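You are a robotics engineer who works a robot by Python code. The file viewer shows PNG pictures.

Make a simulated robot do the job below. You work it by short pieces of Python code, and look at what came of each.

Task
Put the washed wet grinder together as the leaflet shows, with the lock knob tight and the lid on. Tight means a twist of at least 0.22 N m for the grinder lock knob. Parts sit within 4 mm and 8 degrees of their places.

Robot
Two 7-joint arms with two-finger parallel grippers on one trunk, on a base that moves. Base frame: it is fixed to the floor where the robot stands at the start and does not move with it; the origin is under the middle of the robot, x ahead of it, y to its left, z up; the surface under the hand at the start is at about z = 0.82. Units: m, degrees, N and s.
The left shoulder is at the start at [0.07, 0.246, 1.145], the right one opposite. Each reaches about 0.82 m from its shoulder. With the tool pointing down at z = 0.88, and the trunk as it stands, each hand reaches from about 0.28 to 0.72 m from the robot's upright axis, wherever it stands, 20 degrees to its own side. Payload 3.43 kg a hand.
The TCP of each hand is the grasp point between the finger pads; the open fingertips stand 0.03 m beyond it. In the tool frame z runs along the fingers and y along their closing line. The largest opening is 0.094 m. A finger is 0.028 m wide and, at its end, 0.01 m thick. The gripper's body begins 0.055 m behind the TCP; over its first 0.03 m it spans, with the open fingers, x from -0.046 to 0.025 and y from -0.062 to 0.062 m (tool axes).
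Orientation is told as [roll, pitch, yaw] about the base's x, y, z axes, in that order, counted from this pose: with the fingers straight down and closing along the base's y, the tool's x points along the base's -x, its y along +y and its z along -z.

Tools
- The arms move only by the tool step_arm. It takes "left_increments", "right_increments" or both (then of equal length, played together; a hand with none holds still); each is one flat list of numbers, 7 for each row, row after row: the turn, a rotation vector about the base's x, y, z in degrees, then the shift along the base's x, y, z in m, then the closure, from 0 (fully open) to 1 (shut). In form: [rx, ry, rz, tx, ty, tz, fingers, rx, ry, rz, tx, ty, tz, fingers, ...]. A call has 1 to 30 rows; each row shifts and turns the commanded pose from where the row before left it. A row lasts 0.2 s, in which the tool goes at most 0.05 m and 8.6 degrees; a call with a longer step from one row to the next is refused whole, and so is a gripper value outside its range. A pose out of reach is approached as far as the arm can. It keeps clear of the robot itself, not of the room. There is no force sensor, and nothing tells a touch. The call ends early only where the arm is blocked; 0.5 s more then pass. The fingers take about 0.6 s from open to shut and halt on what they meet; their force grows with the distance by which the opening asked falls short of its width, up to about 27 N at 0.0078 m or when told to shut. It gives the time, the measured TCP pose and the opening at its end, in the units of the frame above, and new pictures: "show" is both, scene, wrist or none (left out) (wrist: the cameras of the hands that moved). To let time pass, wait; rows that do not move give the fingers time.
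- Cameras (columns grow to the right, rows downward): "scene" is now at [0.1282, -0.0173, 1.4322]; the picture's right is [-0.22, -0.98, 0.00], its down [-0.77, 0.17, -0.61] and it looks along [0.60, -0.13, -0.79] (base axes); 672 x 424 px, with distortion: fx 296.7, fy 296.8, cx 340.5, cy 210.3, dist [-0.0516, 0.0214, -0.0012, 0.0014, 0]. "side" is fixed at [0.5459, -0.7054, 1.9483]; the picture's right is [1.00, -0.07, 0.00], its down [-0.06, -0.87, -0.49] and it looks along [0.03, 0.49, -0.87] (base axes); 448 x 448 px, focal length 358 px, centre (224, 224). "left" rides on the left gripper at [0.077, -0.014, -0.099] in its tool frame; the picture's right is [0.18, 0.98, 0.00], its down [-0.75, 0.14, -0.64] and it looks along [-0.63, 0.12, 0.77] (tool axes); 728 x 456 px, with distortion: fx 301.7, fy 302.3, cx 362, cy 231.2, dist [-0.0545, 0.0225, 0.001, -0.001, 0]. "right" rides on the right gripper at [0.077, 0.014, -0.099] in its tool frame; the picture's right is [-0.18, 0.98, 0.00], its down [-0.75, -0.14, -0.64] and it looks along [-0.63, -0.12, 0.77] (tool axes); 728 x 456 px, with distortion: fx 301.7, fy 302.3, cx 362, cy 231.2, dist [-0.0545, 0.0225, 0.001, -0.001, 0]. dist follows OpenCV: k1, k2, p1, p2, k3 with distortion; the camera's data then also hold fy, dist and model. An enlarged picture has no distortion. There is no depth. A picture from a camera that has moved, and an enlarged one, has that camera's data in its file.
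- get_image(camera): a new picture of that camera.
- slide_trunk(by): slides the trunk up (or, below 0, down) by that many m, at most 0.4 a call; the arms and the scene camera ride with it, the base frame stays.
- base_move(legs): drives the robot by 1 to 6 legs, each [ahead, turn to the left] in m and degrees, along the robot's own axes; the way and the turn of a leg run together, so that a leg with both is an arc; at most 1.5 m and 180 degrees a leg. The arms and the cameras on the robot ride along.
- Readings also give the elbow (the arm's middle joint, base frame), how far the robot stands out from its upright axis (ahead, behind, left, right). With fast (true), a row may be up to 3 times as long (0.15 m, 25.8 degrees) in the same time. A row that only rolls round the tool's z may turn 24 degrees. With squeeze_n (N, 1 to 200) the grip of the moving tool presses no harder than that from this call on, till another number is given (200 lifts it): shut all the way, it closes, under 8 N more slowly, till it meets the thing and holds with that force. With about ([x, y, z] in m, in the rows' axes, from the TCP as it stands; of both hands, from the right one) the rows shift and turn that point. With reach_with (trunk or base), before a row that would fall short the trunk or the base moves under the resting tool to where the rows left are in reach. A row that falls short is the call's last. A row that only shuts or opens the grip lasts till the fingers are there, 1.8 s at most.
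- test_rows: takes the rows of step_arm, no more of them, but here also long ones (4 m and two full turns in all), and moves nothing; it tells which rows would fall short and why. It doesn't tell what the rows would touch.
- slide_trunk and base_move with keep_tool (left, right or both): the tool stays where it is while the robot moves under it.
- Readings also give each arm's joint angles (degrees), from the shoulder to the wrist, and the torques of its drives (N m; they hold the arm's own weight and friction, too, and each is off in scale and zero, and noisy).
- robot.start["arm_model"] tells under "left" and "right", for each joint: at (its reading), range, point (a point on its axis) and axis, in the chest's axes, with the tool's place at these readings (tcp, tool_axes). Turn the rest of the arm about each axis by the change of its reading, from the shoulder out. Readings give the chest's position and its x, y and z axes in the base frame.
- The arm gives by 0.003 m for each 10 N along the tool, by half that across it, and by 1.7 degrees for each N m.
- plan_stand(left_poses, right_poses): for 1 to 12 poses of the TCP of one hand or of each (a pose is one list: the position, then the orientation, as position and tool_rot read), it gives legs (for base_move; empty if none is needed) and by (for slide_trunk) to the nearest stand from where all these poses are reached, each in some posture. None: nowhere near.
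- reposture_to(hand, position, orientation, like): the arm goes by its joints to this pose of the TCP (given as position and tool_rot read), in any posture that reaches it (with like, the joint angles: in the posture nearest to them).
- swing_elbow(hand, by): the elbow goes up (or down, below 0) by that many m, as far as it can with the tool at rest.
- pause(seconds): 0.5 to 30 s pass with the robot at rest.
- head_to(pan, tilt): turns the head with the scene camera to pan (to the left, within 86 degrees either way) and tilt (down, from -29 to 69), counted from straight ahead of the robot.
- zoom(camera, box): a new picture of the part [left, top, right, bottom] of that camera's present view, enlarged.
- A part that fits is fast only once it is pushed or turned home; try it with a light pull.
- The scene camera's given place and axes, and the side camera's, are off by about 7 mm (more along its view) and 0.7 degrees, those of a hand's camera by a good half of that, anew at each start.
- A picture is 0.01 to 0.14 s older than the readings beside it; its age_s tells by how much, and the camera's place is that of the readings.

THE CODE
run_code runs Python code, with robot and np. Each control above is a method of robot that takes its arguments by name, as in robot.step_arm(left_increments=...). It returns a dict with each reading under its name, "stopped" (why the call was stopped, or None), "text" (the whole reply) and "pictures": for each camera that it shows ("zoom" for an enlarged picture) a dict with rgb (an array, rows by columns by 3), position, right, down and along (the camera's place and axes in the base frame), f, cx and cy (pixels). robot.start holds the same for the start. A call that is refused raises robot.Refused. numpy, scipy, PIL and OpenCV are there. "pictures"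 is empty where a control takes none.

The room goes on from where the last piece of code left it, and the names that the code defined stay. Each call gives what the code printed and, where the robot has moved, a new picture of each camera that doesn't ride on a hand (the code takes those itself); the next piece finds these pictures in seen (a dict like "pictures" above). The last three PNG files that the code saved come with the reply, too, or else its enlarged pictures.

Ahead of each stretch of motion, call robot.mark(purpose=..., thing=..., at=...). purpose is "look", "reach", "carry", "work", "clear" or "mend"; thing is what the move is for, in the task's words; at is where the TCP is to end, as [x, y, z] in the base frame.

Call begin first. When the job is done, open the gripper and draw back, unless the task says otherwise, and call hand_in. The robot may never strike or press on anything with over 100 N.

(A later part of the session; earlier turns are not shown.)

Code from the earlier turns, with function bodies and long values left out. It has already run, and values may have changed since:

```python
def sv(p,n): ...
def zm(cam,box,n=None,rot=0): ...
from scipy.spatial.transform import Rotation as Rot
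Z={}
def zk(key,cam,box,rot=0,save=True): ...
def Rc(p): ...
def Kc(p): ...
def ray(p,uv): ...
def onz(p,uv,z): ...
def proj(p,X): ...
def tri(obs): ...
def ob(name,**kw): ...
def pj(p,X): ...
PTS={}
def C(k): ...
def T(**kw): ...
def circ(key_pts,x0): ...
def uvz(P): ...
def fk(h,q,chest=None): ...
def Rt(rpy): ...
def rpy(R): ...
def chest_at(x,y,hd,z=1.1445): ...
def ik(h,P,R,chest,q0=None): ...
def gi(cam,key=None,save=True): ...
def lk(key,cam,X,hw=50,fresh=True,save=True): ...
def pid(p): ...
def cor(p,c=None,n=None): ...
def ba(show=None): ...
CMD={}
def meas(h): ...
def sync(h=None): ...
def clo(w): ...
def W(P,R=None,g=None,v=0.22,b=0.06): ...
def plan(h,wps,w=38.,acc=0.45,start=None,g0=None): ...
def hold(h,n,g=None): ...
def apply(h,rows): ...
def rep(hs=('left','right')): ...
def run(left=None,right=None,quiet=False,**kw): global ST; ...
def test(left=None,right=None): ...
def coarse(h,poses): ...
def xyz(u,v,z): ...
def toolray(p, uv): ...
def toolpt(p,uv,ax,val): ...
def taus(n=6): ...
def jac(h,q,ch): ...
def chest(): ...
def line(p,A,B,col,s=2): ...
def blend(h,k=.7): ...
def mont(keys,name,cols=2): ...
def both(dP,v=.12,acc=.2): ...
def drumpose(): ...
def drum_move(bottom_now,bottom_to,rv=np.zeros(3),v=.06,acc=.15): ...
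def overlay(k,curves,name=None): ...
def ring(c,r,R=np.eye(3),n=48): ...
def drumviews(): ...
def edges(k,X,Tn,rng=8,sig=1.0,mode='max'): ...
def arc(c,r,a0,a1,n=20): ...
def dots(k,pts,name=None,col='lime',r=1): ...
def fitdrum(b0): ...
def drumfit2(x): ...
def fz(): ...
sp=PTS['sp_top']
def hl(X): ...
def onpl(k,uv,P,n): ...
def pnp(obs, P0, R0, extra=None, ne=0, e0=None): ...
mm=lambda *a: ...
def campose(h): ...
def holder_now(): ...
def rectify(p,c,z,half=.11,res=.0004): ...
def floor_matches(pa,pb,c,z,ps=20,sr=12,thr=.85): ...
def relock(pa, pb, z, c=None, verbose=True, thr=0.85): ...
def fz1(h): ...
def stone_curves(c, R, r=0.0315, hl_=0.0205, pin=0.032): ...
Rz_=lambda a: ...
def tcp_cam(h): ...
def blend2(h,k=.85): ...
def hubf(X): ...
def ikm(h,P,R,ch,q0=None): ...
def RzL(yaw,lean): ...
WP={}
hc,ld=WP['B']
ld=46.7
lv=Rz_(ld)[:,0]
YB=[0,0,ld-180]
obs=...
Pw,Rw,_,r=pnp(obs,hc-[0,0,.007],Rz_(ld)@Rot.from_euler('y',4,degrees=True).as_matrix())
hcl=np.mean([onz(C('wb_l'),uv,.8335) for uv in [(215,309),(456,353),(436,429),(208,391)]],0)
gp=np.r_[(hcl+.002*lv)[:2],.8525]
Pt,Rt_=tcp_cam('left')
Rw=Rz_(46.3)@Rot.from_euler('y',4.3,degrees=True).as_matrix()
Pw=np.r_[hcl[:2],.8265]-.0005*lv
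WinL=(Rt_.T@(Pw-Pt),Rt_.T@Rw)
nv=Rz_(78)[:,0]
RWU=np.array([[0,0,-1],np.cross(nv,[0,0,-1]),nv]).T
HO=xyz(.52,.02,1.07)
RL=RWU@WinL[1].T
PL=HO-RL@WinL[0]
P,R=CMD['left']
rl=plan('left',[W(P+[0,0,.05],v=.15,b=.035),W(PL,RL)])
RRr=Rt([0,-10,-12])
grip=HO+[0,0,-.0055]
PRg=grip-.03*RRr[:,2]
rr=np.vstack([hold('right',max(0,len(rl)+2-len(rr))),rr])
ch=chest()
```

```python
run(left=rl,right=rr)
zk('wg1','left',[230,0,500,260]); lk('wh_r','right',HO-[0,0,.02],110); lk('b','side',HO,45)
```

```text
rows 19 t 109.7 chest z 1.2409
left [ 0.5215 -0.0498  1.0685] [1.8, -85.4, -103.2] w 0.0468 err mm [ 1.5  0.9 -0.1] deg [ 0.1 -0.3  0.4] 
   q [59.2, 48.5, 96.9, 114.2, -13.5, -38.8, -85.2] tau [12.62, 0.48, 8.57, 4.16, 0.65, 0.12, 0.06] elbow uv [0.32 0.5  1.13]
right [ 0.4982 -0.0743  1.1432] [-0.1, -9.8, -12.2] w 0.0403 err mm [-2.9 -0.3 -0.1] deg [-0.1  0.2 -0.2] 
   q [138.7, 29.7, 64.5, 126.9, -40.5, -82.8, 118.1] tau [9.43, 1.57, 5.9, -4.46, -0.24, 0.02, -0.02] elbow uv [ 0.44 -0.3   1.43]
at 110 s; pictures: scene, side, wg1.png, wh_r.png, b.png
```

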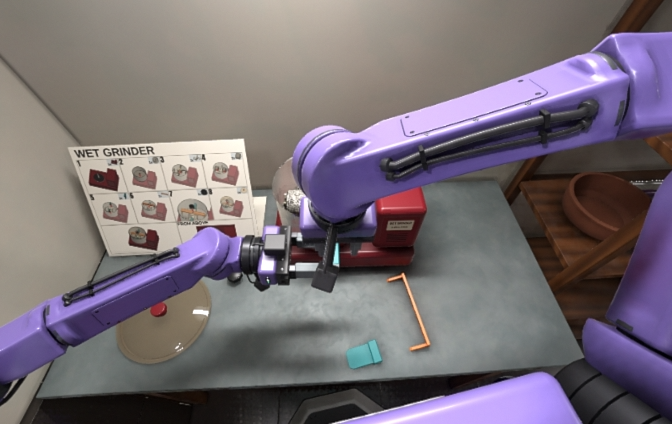

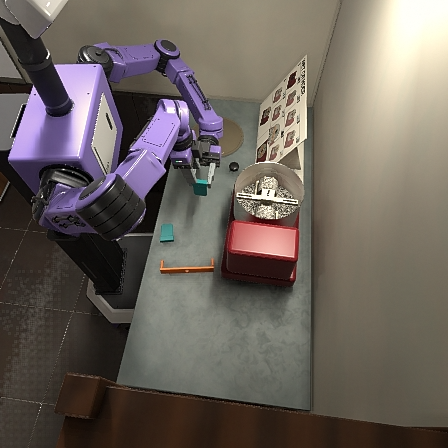

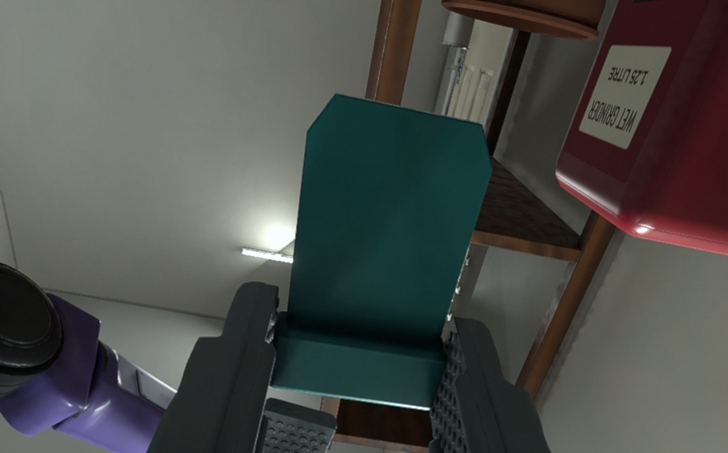

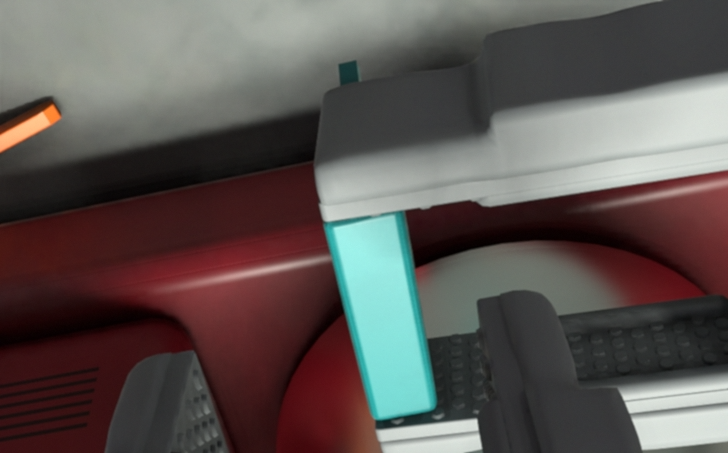

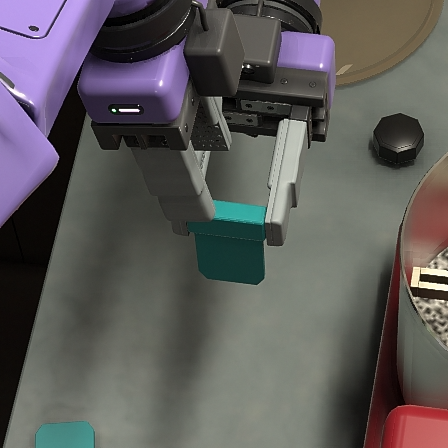

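```python
def wiper_pts(P,R):
    m=[(l,w,n) for l in(-8.7,8.7) for w in(-23.4,23.4) for n in(-7,7)]+[(l,w*s,n) for l,w in((55,21),(63,16)) for s in(-1,1) for n in(-2,2)]
    return P+np.array(m)/1000@R.T
Pt,Rt_=tcp_cam('left'); Pw=Pt+Rt_@WinL[0]; Rw=Rt_@WinL[1]; print('by left hand',Pw,'target',HO,Rw[:,0],Rw[:,2])
obs=[('wh_r',(373,421),mm(-8.7,23,-6.7)),('wh_r',(437,411),mm(-8.7,23,6.7)),('wh_r',(339,64),mm(63,-16,-2)),('wh_r',(356,62),mm(63,-16,2))]
print(Rw[:,1]); 
for k,uv,m in obs: print(uv,pj(C(k),Pw+Rw@m))
overlay('wh_r',[(wiper_pts(Pw,Rw),'red')]); overlay('b',[(wiper_pts(Pw,Rw),'red')])
Pr_,Rr_=tcp_cam('right'); print('head in right tool frame',Rr_.T@(Pw-Pr_))
```

```text
by left hand [ 0.517  -0.0762  1.0693] target [ 0.5147 -0.0769  1.07  ] [ 0.0032  0.0017 -1.    ] [0.2051 0.9787 0.0024]
[-0.9787  0.2051 -0.0028]
(373, 421) [[313.7283 220.1771]]
(437, 411) [[390.5811 205.0824]]
(339, 64) [[365.3299 198.6566]]
(356, 62) [[381.1303 195.5301]]
head in right tool frame [-0.0066  0.0033  0.0784]
at 110 s; pictures: wh_r.png, b.png
```

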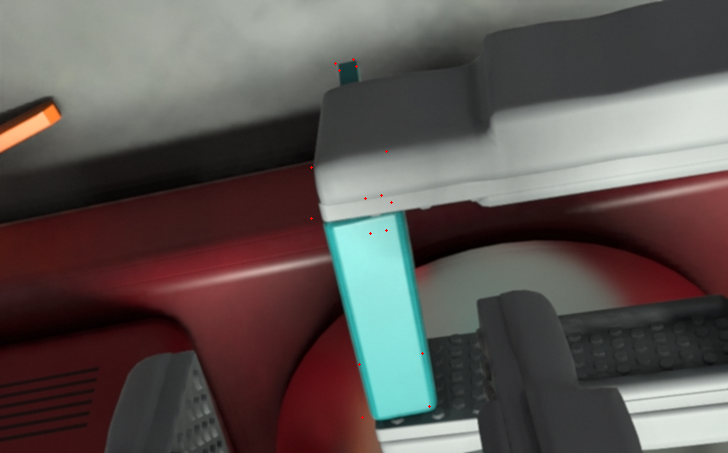

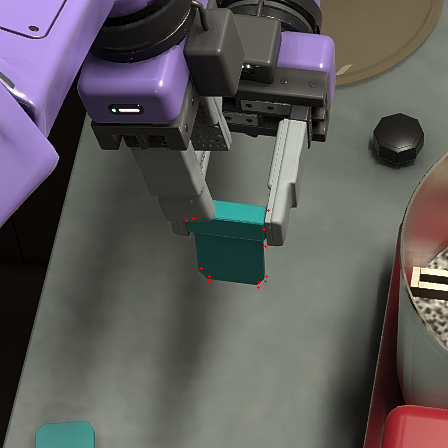

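```python
Hc_=Pw+.0018*Rw[:,2]; PRg=Hc_+[0,0,-.0055]-.03*RRr[:,2]
robot.mark(purpose='reach',thing='first wiper',at=[float(x) for x in PRg])
CMD['right']=(Pr_,CMD['right'][1])
run(right=plan('right',[W(PRg-.028*RRr[:,2],RRr,clo(.034),b=.01,v=.08),W(PRg,v=.06)]))
zk('wg2','left',[230,60,500,320]); zk('wr0','right',[270,60,470,260])
```

```text
rows 5 t 111.1 chest z 1.2412
right [ 0.5176 -0.0725  1.0928] [-0.1, -9.8, -12.2] w 0.0346 err mm [ 5.4  0.8 -0.5] deg [-0.1  0.2 -0.2] 
   q [132.3, 26.6, 60.2, 125.2, -50.7, -76.6, 118.1] tau [10.41, 0.94, 6.1, -3.94, -0.22, 0.02, -0.01] elbow uv [ 0.47 -0.28  1.41]
at 111 s; pictures: scene, side, wg2.png, wr0.png
```

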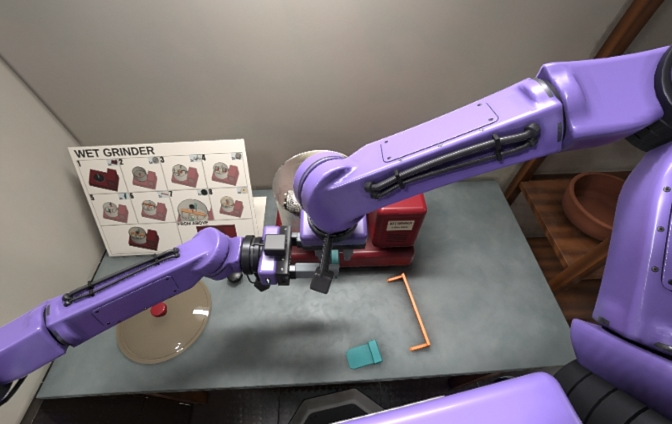

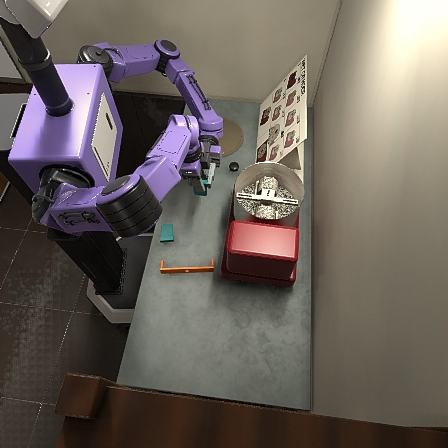

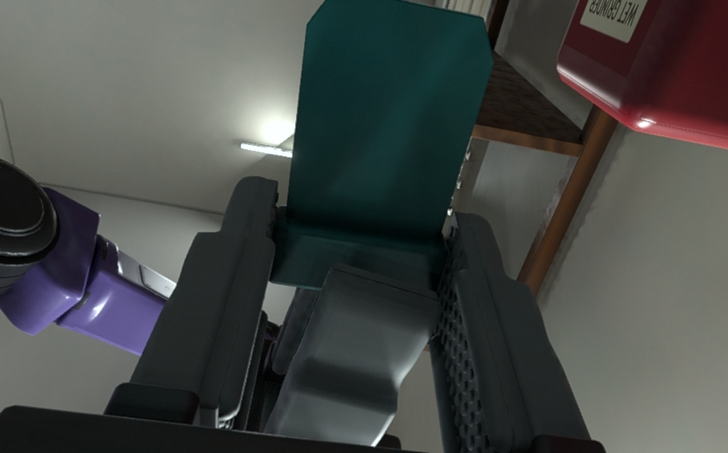

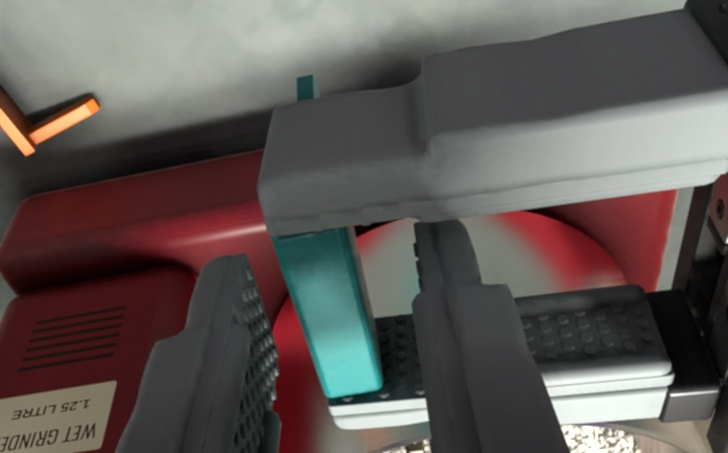

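```python
Pt,Rt_=tcp_cam('left'); Pw2=Pt+Rt_@WinL[0]; Rw2=Rt_@WinL[1]; Hc2=Pw2+.0018*Rw2[:,2]
for uv in [(333,266),(437,295)]:
    print('finger tip corner in wiper frame',np.round((onpl('wg2',uv,Hc2+.0173*Rw2[:,2],Rw2[:,2])-Hc2)@Rw2*1000,1))
for uv in [(271,282),(274,236),(443,252)]:
    print('head corner',np.round((onpl('wg2',uv,Hc2+.0062*Rw2[:,2],Rw2[:,2])-Hc2)@Rw2*1000,1))
Pr_,Rr_=tcp_cam('right'); print('by readings: fingertip centre',np.round((Pr_+.03*Rr_[:,2]-Hc2)@Rw2*1000,1))
for uv in [(329,398),(383,390)]:
    print('head far corner by right cam',np.round((onz(C('wr0'),uv,Hc2[2]+.0087)-Hc2)@Rw2*1000,1))
```

```text
finger tip corner in wiper frame [ 6.2  7.3 17.3]
finger tip corner in wiper frame [  2.3 -20.5  17.3]
head corner [-9.1 22.7  6.2]
head corner [ 5.6 23.2  6.2]
head corner [  8.9 -21.8   6.2]
by readings: fingertip centre [ 4.8 -4.2  2.5]
head far corner by right cam [ -8.7 -24.5  -4.9]
head far corner by right cam [ -8.6 -24.6   7.7]
at 111 s; pictures: none, as the robot has not moved
```

```python
P,R=CMD['right']
run(right=plan('right',[W(P+Rw2@mm(.5,5.5,-1),v=.03)]))
run(right=hold('right',1,1.)); rep(['left'])
zk('wg3','left',[230,0,500,300]); zk('wr1','right',[270,60,470,260])
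```

```text
rows 2 t 112.0 chest z 1.2412
right [ 0.5129 -0.0713  1.0913] [0.0, -9.8, -12.2] w 0.0346 err mm [ 6.2  1.9 -1.5] deg [ 0.   0.2 -0.2] 
   q [132.7, 26.6, 60.1, 126.2, -51.0, -76.2, 118.8] tau [11.08, 0.8, 6.25, -3.44, -0.18, 0.0, 0.02] elbow uv [ 0.46 -0.28  1.41]
rows 1 t 112.5 chest z 1.2412
right [ 0.5129 -0.0712  1.0912] [-0.1, -9.8, -12.1] w 0.0131 err mm [ 6.2  2.  -1.6] deg [-0.1  0.2 -0.1] 
   q [132.7, 26.5, 60.1, 126.2, -51.0, -76.2, 118.7] tau [10.35, 1.22, 6.15, -3.99, -0.26, -0.04, -0.01] elbow uv [ 0.47 -0.28  1.42]
left [ 0.522  -0.0495  1.0683] [1.4, -85.5, -103.1] w 0.0468 err mm [ 2.   1.2 -0.3] deg [ 0.  -0.2  0.1] 
   q [59.3, 48.5, 96.8, 114.1, -13.5, -38.9, -85.1] tau [12.71, -0.19, 8.17, 4.36, 0.7, 0.01, 0.05] elbow uv [0.32 0.5  1.13]
at 113 s; pictures: scene, side, wg3.png, wr1.png
```

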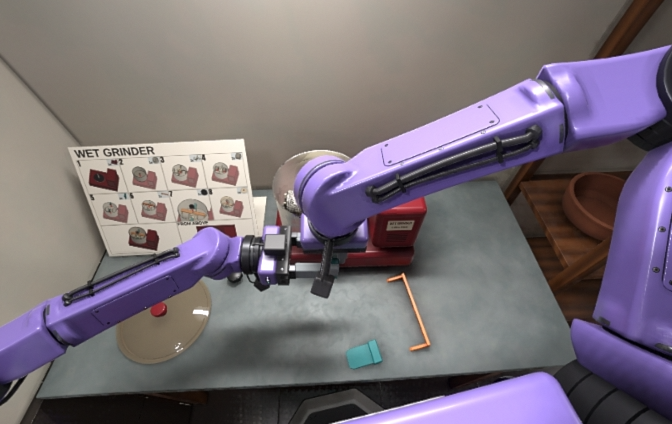

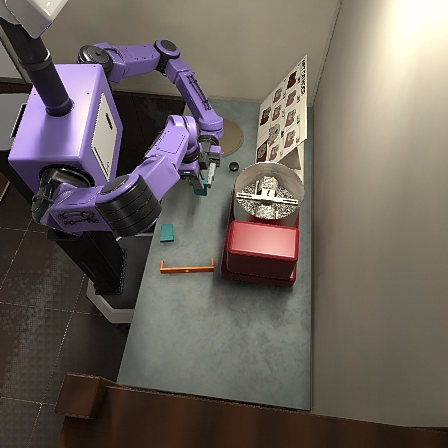

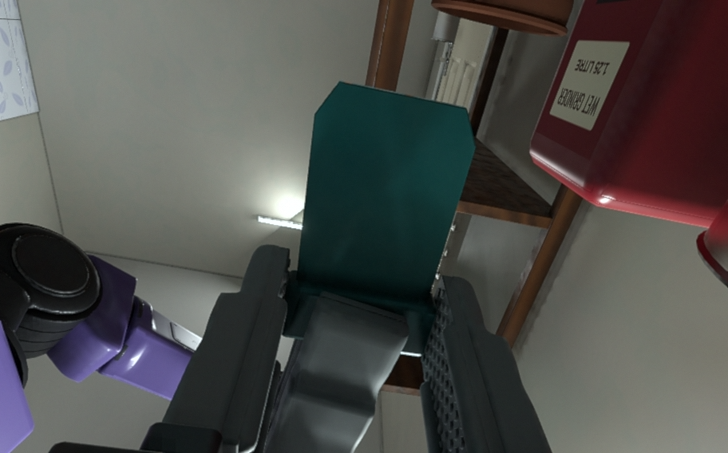

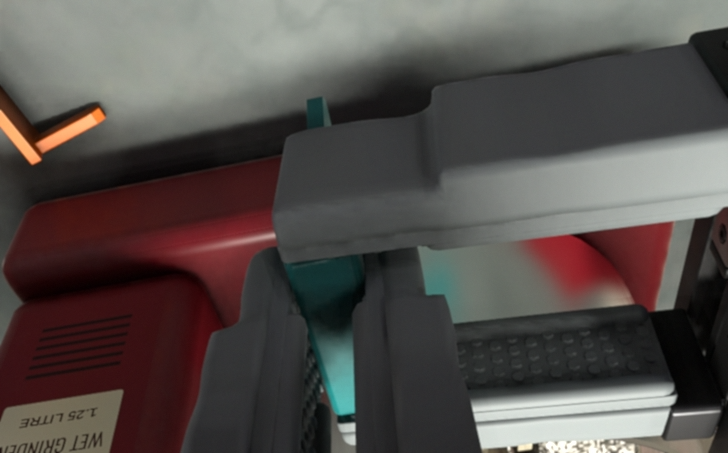

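```python
Pr_,Rr_=tcp_cam('right'); WinR=(Rr_.T@(Hc2-Pr_),Rr_.T@RWU); WinR[0][1]=0; print(WinR[0])
CMD['right']=(Pr_*.8+CMD['right'][0]*.2,CMD['right'][1]); blend2('left',.7)
HZ=1.0055  # hub top
def slotc(s): return np.r_[sp[:2],HZ-.0221]+Rz_(78)@mm(0,s*72.3,0)   # s=-1 far, +1 near
far=slotc(-1); 
def tcp_for(head,R,WinR): return head-R@WinR[0]
robot.mark(purpose='carry',thing='first wiper',at=[float(x) for x in tcp_for(far+[0,0,.009],RRr,WinR)])
run(left=hold('left',1,clo(.066)),quiet=True)
P,R=CMD['right']; Ph=tcp_for(far+[0,0,.063+.014],RRr,WinR)
rr=plan('right',[W(P+[0,0,.065]-.012*nv,b=.04,v=.18),W([Ph[0],Ph[1],P[2]+.06],RRr,b=.03),W(Ph,v=.1)])
hcA,ldA=WP['A']; ldA=91.3; lvA=Rz_(ldA)[:,0]; gpA=np.r_[(hcA+.002*lvA)[:2],.8525]; YA=[0,0,ldA-180]
P,R=CMD['left']
rl=plan('left',[W(P+.035*nv,b=.02,v=.1),W(gpA+[.01,.02,.13],YA,clo(.07),b=.06),W(gpA+[0,0,.055],YA,v=.15)])
test(left=rl,right=rr); run(left=rl,right=rr)
gi('right','R16'); lk('wi_r','right',far,70,fresh=False); lk('a','scene',far+[0,0,.02],45); lk('b','side',far+[0,0,.02],32)
```

```text
[-0.001   0.      0.0238]
left reading-cmd [ 2.   1.2 -0.3] cam-cmd [ 2.6  1.1 -0.8] [ 0.11 -0.21  0.13]
18 rows: every row is in reach
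rows 18 t 118.6 chest z 1.2248
left [ 0.3855 -0.1277  0.9091] [0.1, -0.1, -88.8] w 0.0696 err mm [-1.6  1.4  1.6] deg [-0.1 -0.1 -0.1] 
   q [94.7, -9.4, 67.1, 105.9, -70.3, -77.8, 50.2] tau [10.32, 1.06, 7.84, 0.78, 0.08, 0.07, 0.05] elbow uv [0.46 0.25 1.24]
right [ 0.7954 -0.0983  1.0809] [0.2, -10.1, -12.1] w 0.013 err mm [ 0.5  0.  -2.7] deg [ 0.2 -0.1 -0.1] 
   q [107.6, 7.3, 62.8, 52.4, -41.9, -90.2, 76.9] tau [18.62, 0.99, 5.57, -3.68, -0.1, 0.1, -0.03] elbow uv [ 0.52 -0.18  1.3 ]
at 119 s; pictures: scene, side, wi_r.png, a.png, b.png
```

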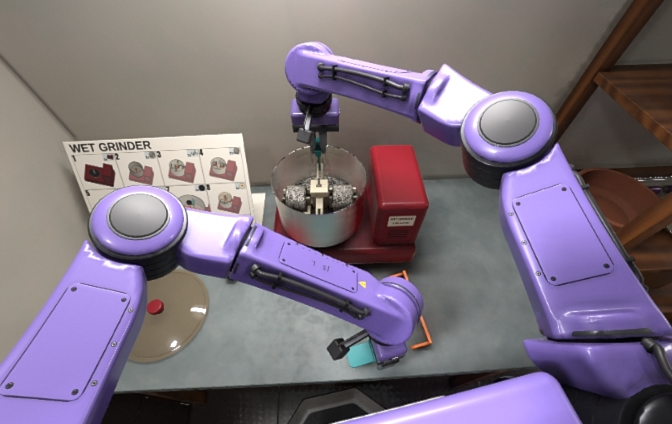

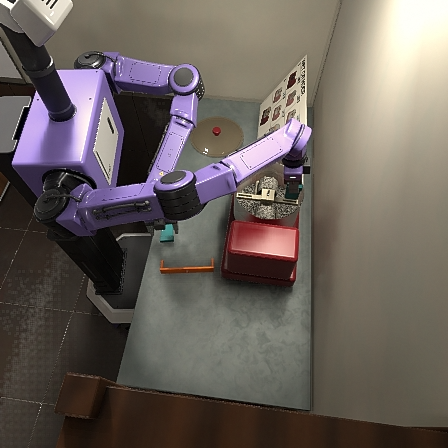

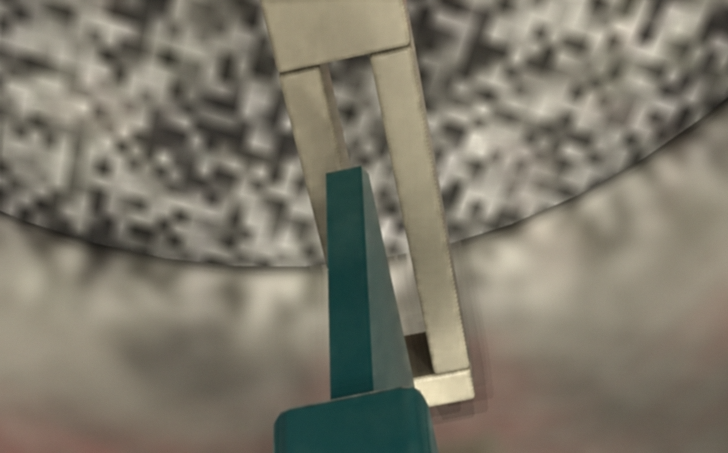

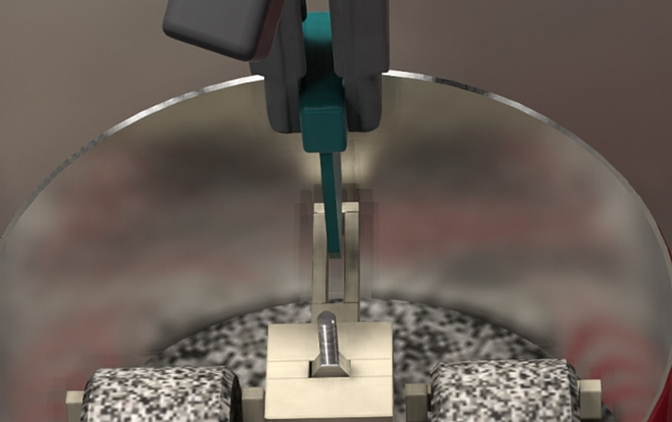

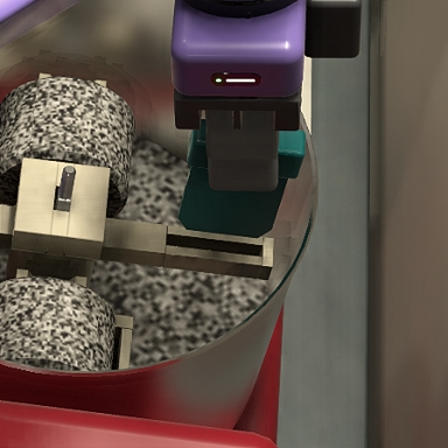

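```python
X,e=T(wi_r=(326,173),b=(185,229)); print('tip near corner (-n side)',hubf(X),e)
Xs,e=T(wi_r=(370,56),b=(167,231)); print('slot near end (+n side)',hubf(Xs),e)
zs=Xs[2]; zt=X[2]
sl=[hubf(onz(C('wi_r'),uv,zs)) for uv in [(321,66),(370,56),(432,374)]]; tp=[hubf(onz(C('wi_r'),uv,zt)) for uv in [(326,173),(362,166)]]
print('slot',sl,'\ntip',tp)
print('side: tip',hubf(onz(C('b'),(185,229),zt)),hubf(onz(C('b'),(262,237),zt)),'slot',hubf(onz(C('b'),(167,231),zs)),hubf(onz(C('b'),(263,243),zs)))
print('scene: tip',hubf(onz(C('a'),(334,258),zt)),'slot',hubf(onz(C('a'),(336,303),zs)),hubf(onz(C('a'),(336,211),zs)))
print('head bottom near corner',hubf(T(wi_r=(274,413),b=(189,165))[0]))
```

```text
tip near corner (-n side) [ -1.7 -56.5  -8. ] [0.6 0.6]
slot near end (+n side) [  4.9 -50.1 -21.1] [0.8 0.8]
slot [array([ -0.6, -50.9, -21.1]), array([  5.2, -51. , -21.1]), array([  4.8, -94.1, -21.1])] 
tip [array([ -1.5, -57.1,  -8. ]), array([  2.7, -57.2,  -8. ])]
side: tip [ -2.1 -56.   -8. ] [ -1.2 -90.7  -8. ] slot [  4.4 -49.3 -21.1] [  4.5 -93.3 -21.1]
scene: tip [  0. -56.  -8.] slot [ -0.  -47.8 -21.1] [  0.4 -92.2 -21.1]
head bottom near corner [ -5.2 -50.1  46.6]
at 119 s; pictures: none, as the robot has not moved
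```

```python
P,R=CMD['right']; f0=fz1('right')
run(right=plan('right',[W(P+Rz_(78)@mm(1.3,1.7,-9.5),v=.03)],acc=.15))
gi('right'); lk('wi_r','right',far+Rz_(78)@mm(0,10,0),62,fresh=False); lk('a','scene',far+[0,0,.02],45); lk('b','side',far+[0,0,.02],32)
```

```text
rows 3 t 119.6 chest z 1.2248
right [ 0.7925 -0.0971  1.0717] [0.1, -10.0, -12.1] w 0.013 err mm [-1.  -0.4 -2.4] deg [ 0.1 -0.  -0.1] 
   q [107.4, 7.6, 62.1, 53.8, -42.6, -88.7, 77.2] tau [17.85, 1.08, 5.73, -3.64, -0.17, 0.08, -0.04] elbow uv [ 0.53 -0.18  1.3 ]
at 120 s; pictures: scene, side, wi_r.png, a.png, b.png
```

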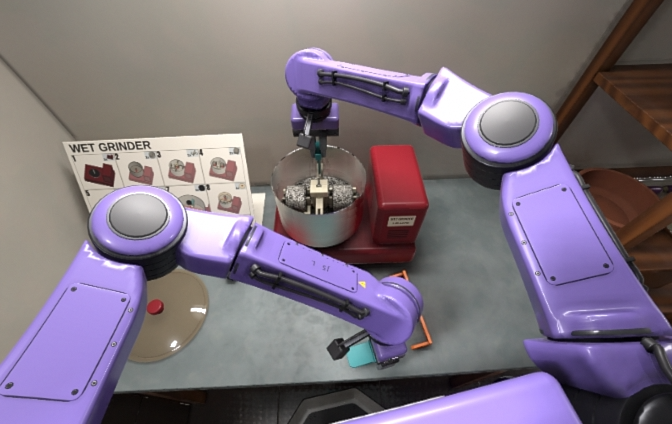

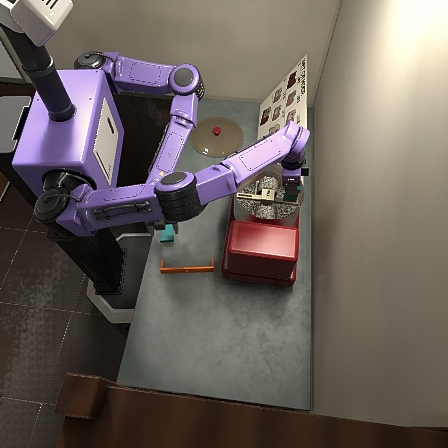

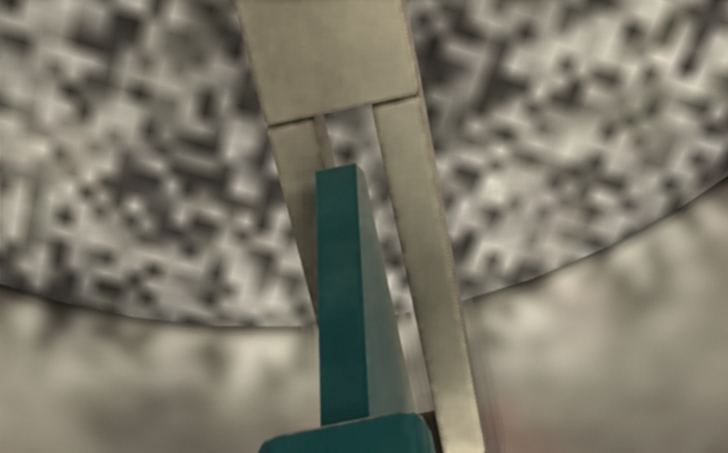

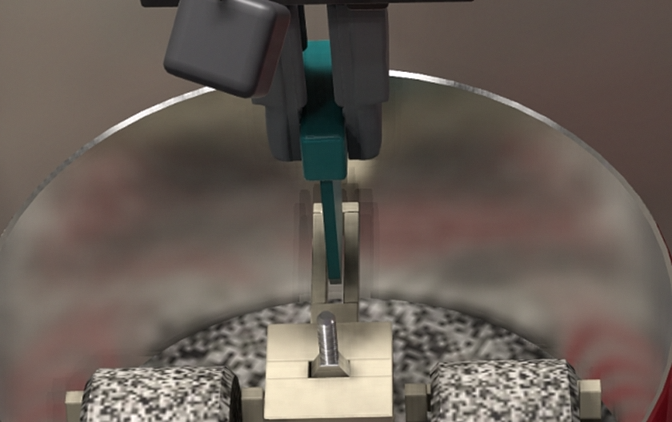

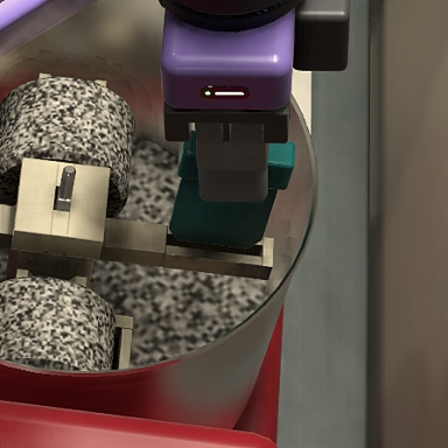

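```python
X,e=T(wi_r=(316,172),b=(176,240)); print('tip near corner (-n side)',hubf(X),e)
Xs,e=T(wi_r=(373,104),b=(167,231)); print('slot near end (+n side)',hubf(Xs),e)
zs=Xs[2]; zt=X[2]
print('slot',[hubf(onz(C('wi_r'),uv,zs)) for uv in [(312,116),(373,104),(442,450)]],'\ntip',[hubf(onz(C('wi_r'),uv,zt)) for uv in [(316,172),(356,163)]])
print('side: tip',hubf(onz(C('b'),(176,240),zt)),hubf(onz(C('b'),(253,249),zt)),'slot',hubf(onz(C('b'),(167,231),zs)),hubf(onz(C('b'),(263,243),zs)))
print('scene: tip',hubf(onz(C('a'),(335,283),zt)),'slot',hubf(onz(C('a'),(336,303),zs)),hubf(onz(C('a'),(336,211),zs)))
```

```text
tip near corner (-n side) [ -3.  -52.9 -16.8] [0.5 0.5]
slot near end (+n side) [  3.7 -48.9 -20.4] [0.4 0.4]
slot [array([ -2.7, -48.4, -20.4]), array([  3.6, -48.5, -20.4]), array([  3.2, -90.1, -20.4])] 
tip [array([ -3.2, -52.4, -16.8]), array([  0.9, -52.3, -16.8])]
side: tip [ -2.7 -53.3 -16.8] [ -2.3 -88.3 -16.8] slot [  4.  -49.3 -20.4] [  4.1 -93.2 -20.4]
scene: tip [  0.  -52.9 -16.8] slot [ -0.2 -47.  -20.4] [  0.3 -91.4 -20.4]
at 120 s; pictures: none, as the robot has not moved
```

```python
P,R=CMD['right']; f0=fz1('right')
run(right=plan('right',[W(P+Rz_(78)@mm(.6,-.3,-1),v=.02,b=.001),W(P+Rz_(78)@mm(.6,-.3,-9),v=.015)],acc=.1)); print(f0,fz1('right'))
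gi('right'); lk('wi_r','right',far+Rz_(78)@mm(0,10,0),62,fresh=False); lk('a','scene',far+[0,0,.02],45); lk('b','side',far+[0,0,.02],32)
```

```text
rows 4 t 120.6 chest z 1.2249
right [ 0.7927 -0.096   1.0668] [0.2, -10.4, -12.0] w 0.013 err mm [-1.3  0.2  1.7] deg [ 0.1 -0.4  0. ] 
   q [106.9, 7.3, 61.7, 53.7, -43.2, -87.6, 77.1] tau [15.32, 1.03, 4.3, -2.0, 0.23, 0.01, -0.03] elbow uv [ 0.52 -0.18  1.3 ]
28.7 23.8
at 121 s; pictures: scene, side, wi_r.png, a.png, b.png
```

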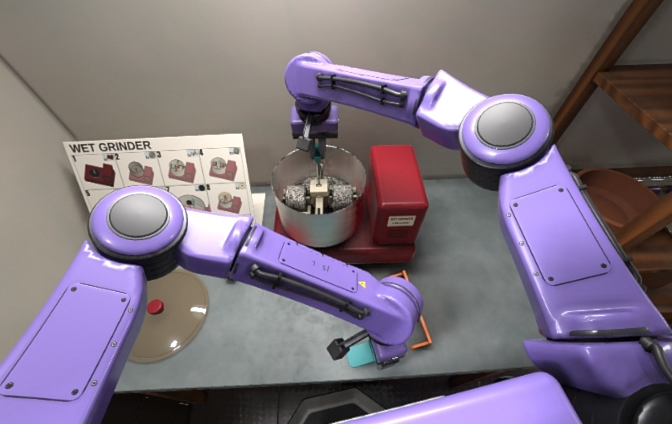

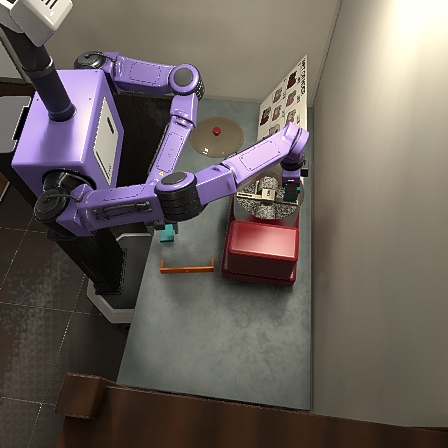

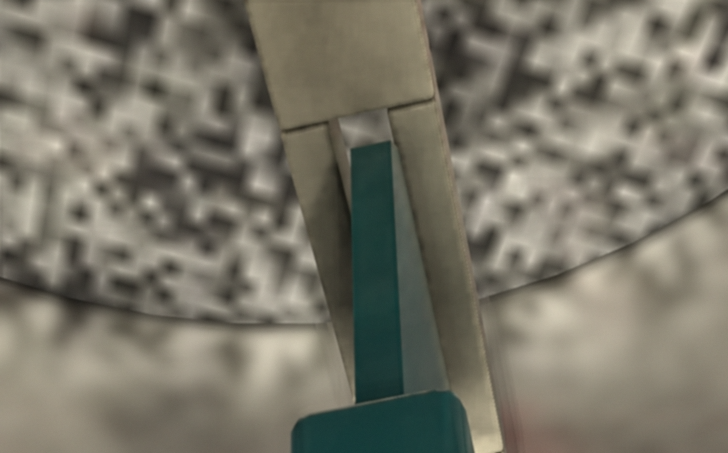

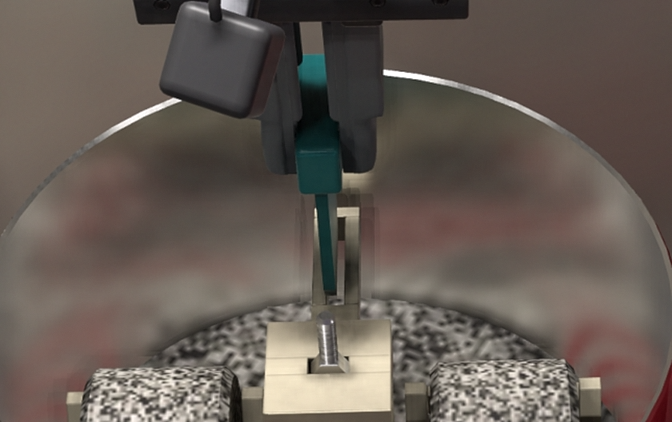

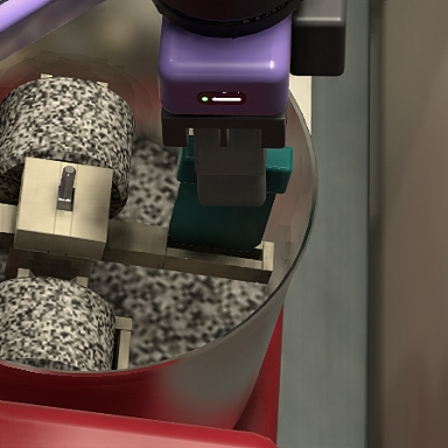

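```python
robot.mark(purpose='mend',thing='first wiper',at=[float(x) for x in tcp_for(far+[0,0,.009],RRr,WinR)])
P,R=CMD['right']
run(right=plan('right',[W(P+Rz_(78)@mm(-1.8,0,1.2),v=.006)],acc=.1)); print(fz1('right'))
gi('right'); lk('wi_r','right',far+Rz_(78)@mm(0,10,0),62,fresh=False); lk('a','scene',far+[0,0,.02],45); lk('b','side',far+[0,0,.02],32)
```

```text
rows 3 t 121.4 chest z 1.2248
right [ 0.7937 -0.096   1.0648] [0.3, -10.4, -12.0] w 0.013 err mm [ 0.1  1.9 -1.5] deg [ 0.2 -0.5  0.1] 
   q [107.1, 7.7, 61.6, 54.3, -43.2, -87.3, 77.1] tau [15.92, 1.46, 4.36, -2.69, 0.15, -0.38, -0.01] elbow uv [ 0.52 -0.18  1.3 ]
24.9
at 121 s; pictures: scene, side, wi_r.png, a.png, b.png
```

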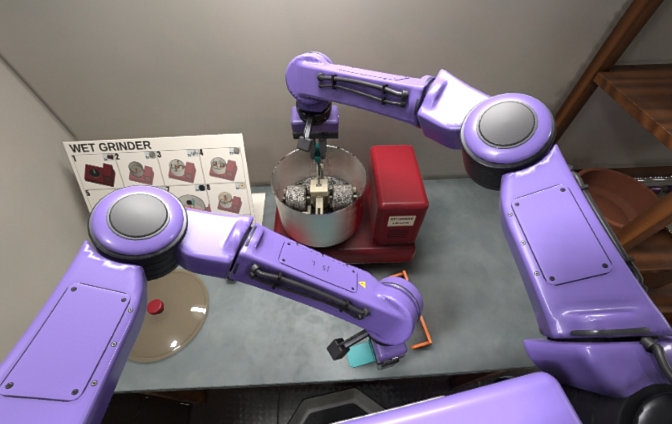

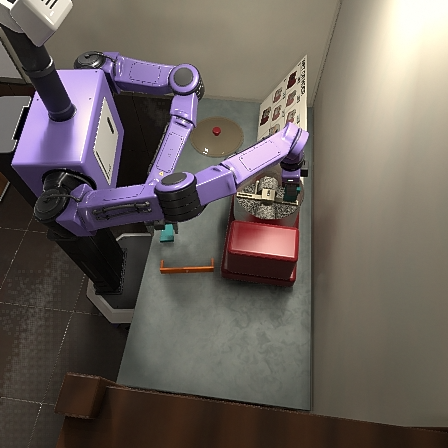

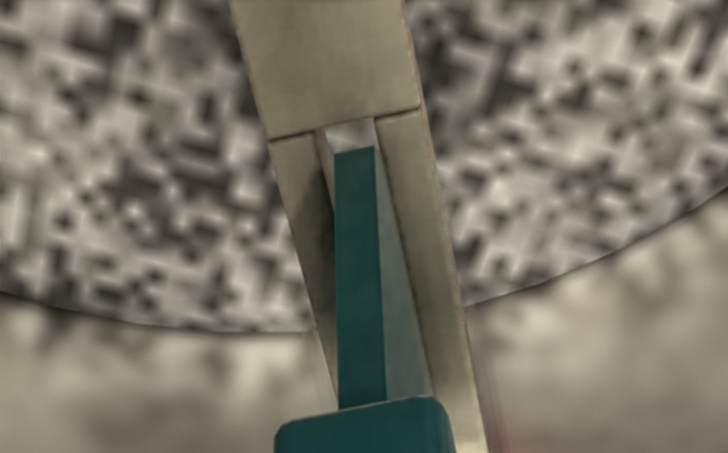

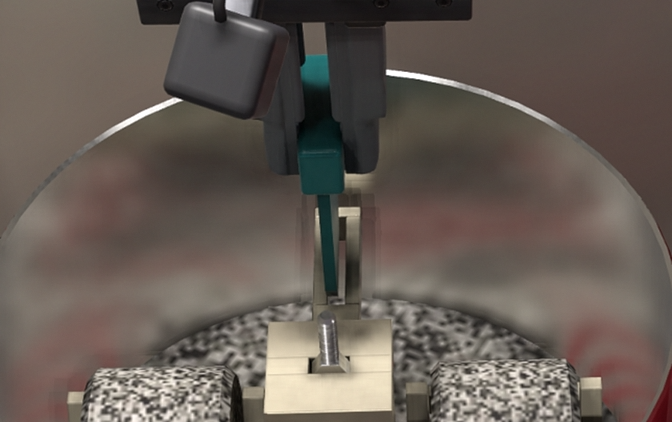

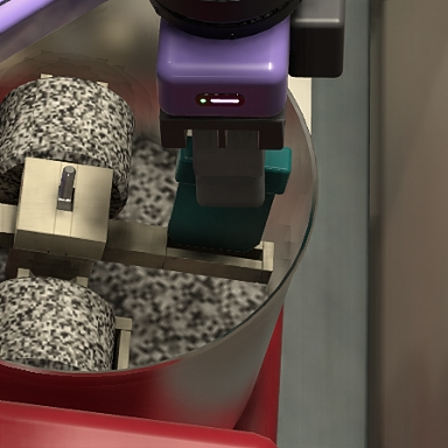

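```python
P,R=CMD['right']
run(right=plan('right',[W(P+[0,0,.0045],v=.012)],acc=.1)); print(fz1('right'))
gi('right'); lk('wi_r','right',far+Rz_(78)@mm(0,10,0),62,fresh=False); lk('a','scene',far+[0,0,.01],30); lk('b','side',far+[0,0,.02],32)
```

```text
rows 3 t 122.3 chest z 1.2248
right [ 0.7931 -0.0974  1.0679] [0.0, -10.0, -12.0] w 0.013 err mm [-0.5  0.5 -2.9] deg [-0. -0.  0.] 
   q [107.3, 7.7, 61.5, 54.0, -42.6, -88.0, 76.9] tau [18.19, 0.87, 6.11, -4.18, -0.06, -0.07, -0.04] elbow uv [ 0.52 -0.18  1.3 ]
29.5
at 122 s; pictures: scene, side, wi_r.png, a.png, b.png
```

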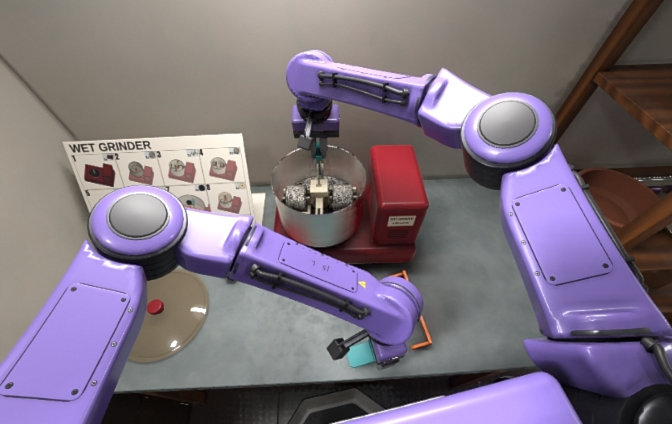

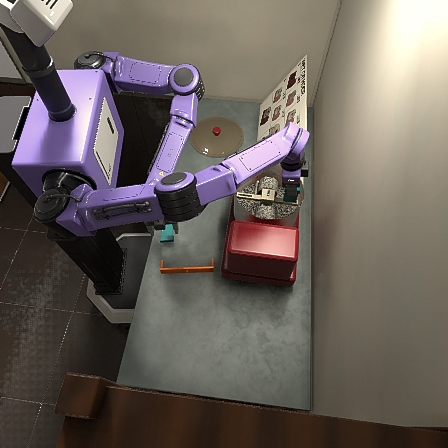

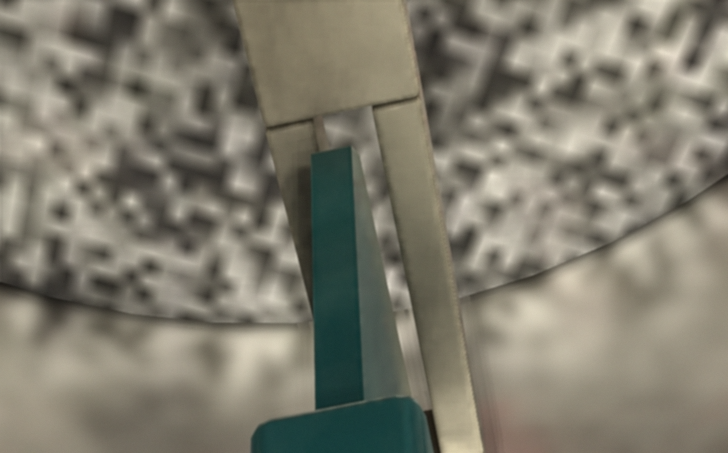

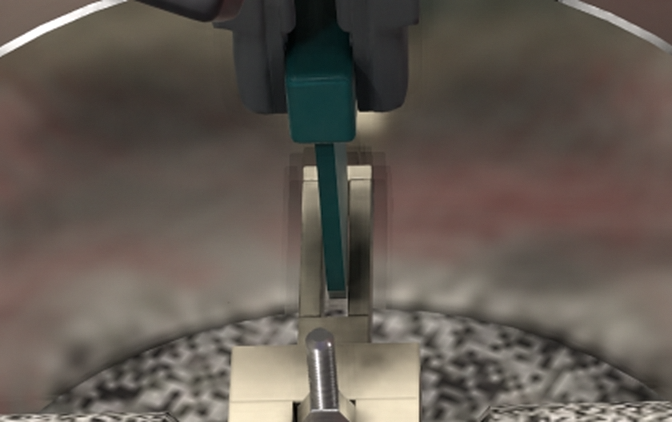

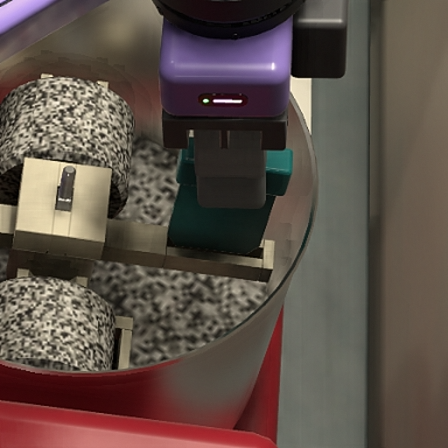

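```python
robot.mark(purpose='carry',thing='first wiper',at=[float(x) for x in tcp_for(far+[0,0,.009],RRr,WinR)])
P,R=CMD['right']; z0=meas('right')[0][2]
run(right=plan('right',[W(P+[0,0,-.008],v=.015)],acc=.1)); print(fz1('right'),z0-meas('right')[0][2])
gi('right'); lk('wi_r','right',far+Rz_(78)@mm(0,10,0),62,fresh=False); lk('a','scene',far+[0,0,.01],30); lk('b','side',far+[0,0,.02],32)
```

```text
rows 4 t 123.4 chest z 1.2248
right [ 0.7932 -0.097   1.0608] [0.0, -10.1, -12.0] w 0.013 err mm [-0.4  0.9 -2. ] deg [-0.  -0.1  0. ] 
   q [106.8, 7.7, 61.0, 54.4, -43.2, -86.8, 76.8] tau [18.48, 1.65, 5.61, -3.7, -0.11, 0.05, 0.01] elbow uv [ 0.52 -0.18  1.29]
29.5 0.007100000000000106
at 123 s; pictures: scene, side, wi_r.png, a.png, b.png
```

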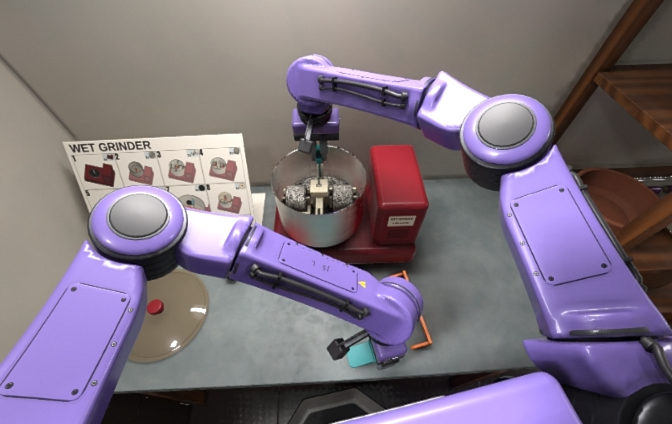

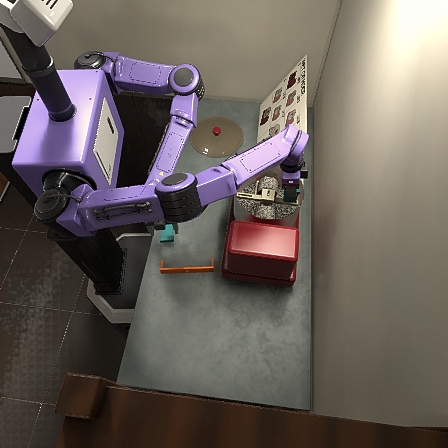

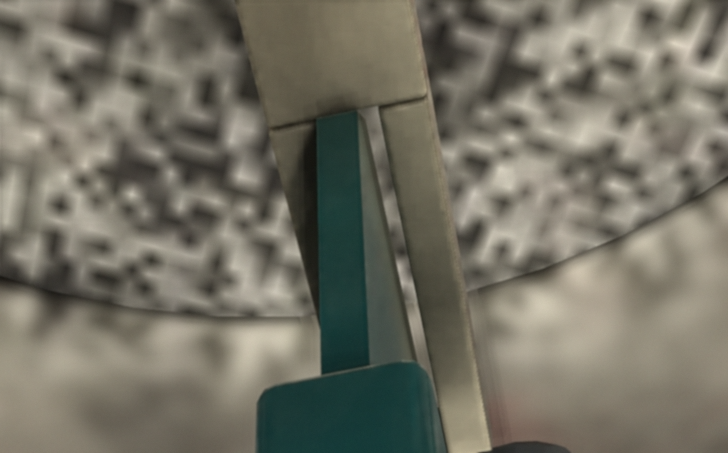

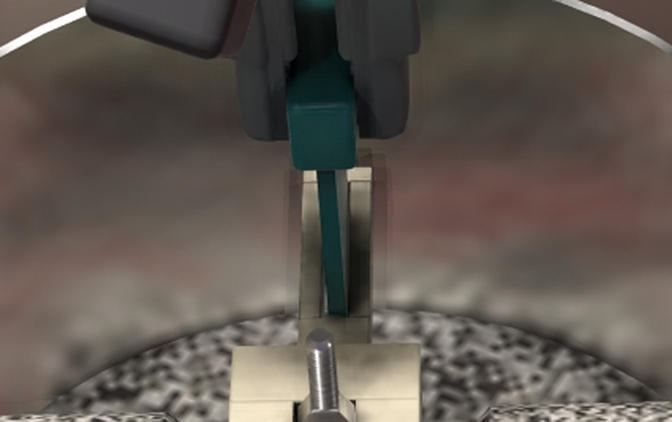

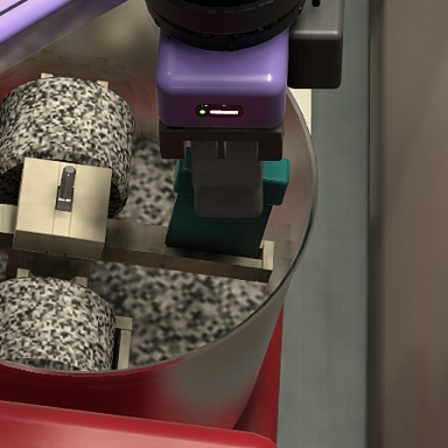

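```python
P,R=CMD['right']
run(right=plan('right',[W(P+Rz_(78)@mm(.4,-1,-5),v=.02,b=.003),W(P+Rz_(78)@mm(.6,-1,-38),v=.05,b=0),W(P+Rz_(78)@mm(.6,-1,-48),v=.02)],acc=.15)); print(fz1('right'),hubf(meas('right')[0]))
gi('right'); lk('wi_r','right',far+Rz_(78)@mm(0,20,0),70,fresh=False); lk('a','scene',far+[0,0,.01],40); lk('b','side',far+[0,0,.02],32)
```

```text
rows 9 t 125.3 chest z 1.2266
right [ 0.793  -0.0978  1.014 ] [0.0, -10.1, -12.1] w 0.013 err mm [-1.7 -0.2 -0.8] deg [-0.  -0.1 -0.1] 
   q [101.6, 7.4, 61.1, 53.8, -48.6, -82.2, 76.1] tau [16.97, 0.23, 5.48, -3.26, 0.07, 0.12, -0.08] elbow uv [ 0.53 -0.18  1.27]
27.3 [  0.1 -65.2   7.8]
at 125 s; pictures: scene, side, wi_r.png, a.png, b.png
```

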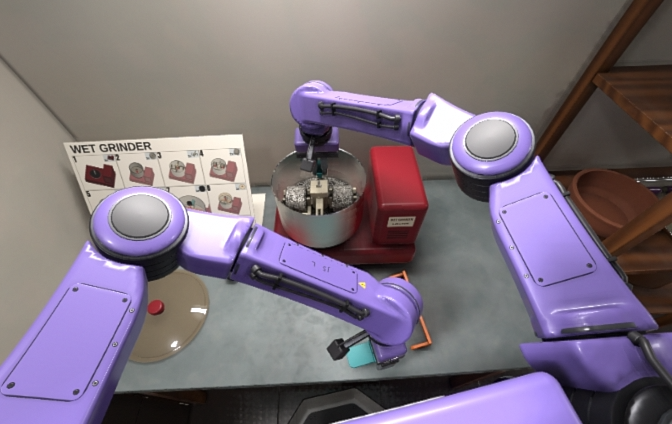

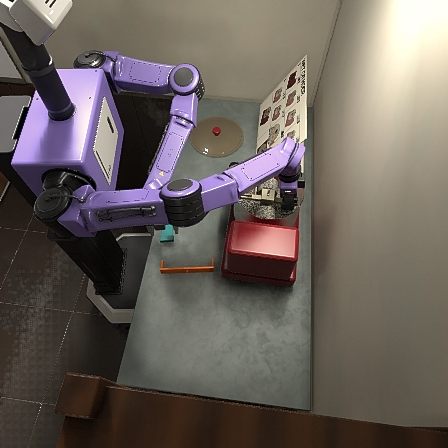

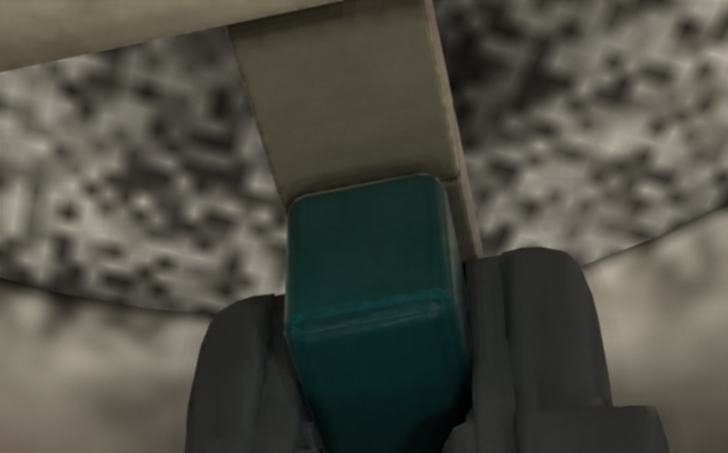

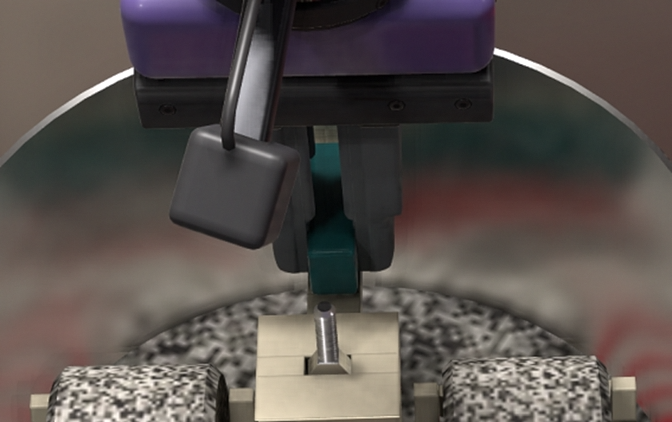

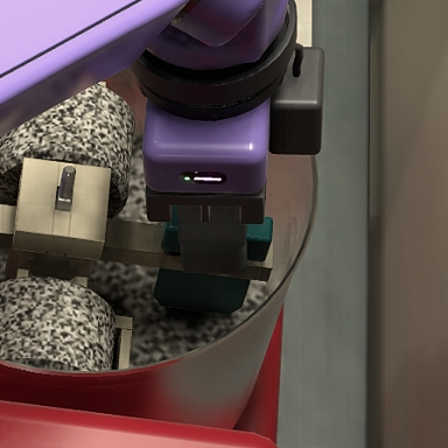

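```python
robot.mark(purpose='clear',thing='first wiper',at=[float(x) for x in CMD['right'][0]+[0,0,.09]])
run(right=hold('right',1,clo(.03)))
lk('wa_l','left',hcA+.01*lvA,110); lk('b','side',far+[0,0,.0],32)
print({s:np.round(pj(C('wa_l'),PTS['wA_'+s])[0]).tolist() for s in ['hfb','hfe','hne','hnb','fs','ns']})
```

```text
rows 1 t 126.0 chest z 1.2265
right [ 0.7933 -0.0966  1.0125] [0.0, -10.1, -12.0] w 0.0298 err mm [-1.4  1.  -2.3] deg [-0.  -0.1  0. ] 
   q [101.4, 7.3, 61.0, 53.7, -48.6, -82.0, 76.1] tau [18.23, 1.41, 6.15, -3.3, -0.1, 0.03, -0.07] elbow uv [ 0.53 -0.18  1.27]
{'hfb': [477.0, 265.0], 'hfe': [456.0, 335.0], 'hne': [233.0, 295.0], 'hnb': [243.0, 218.0], 'fs': [542.0, -23.0], 'ns': [290.0, -81.0]}
at 126 s; pictures: scene, side, wa_l.png, b.png
```

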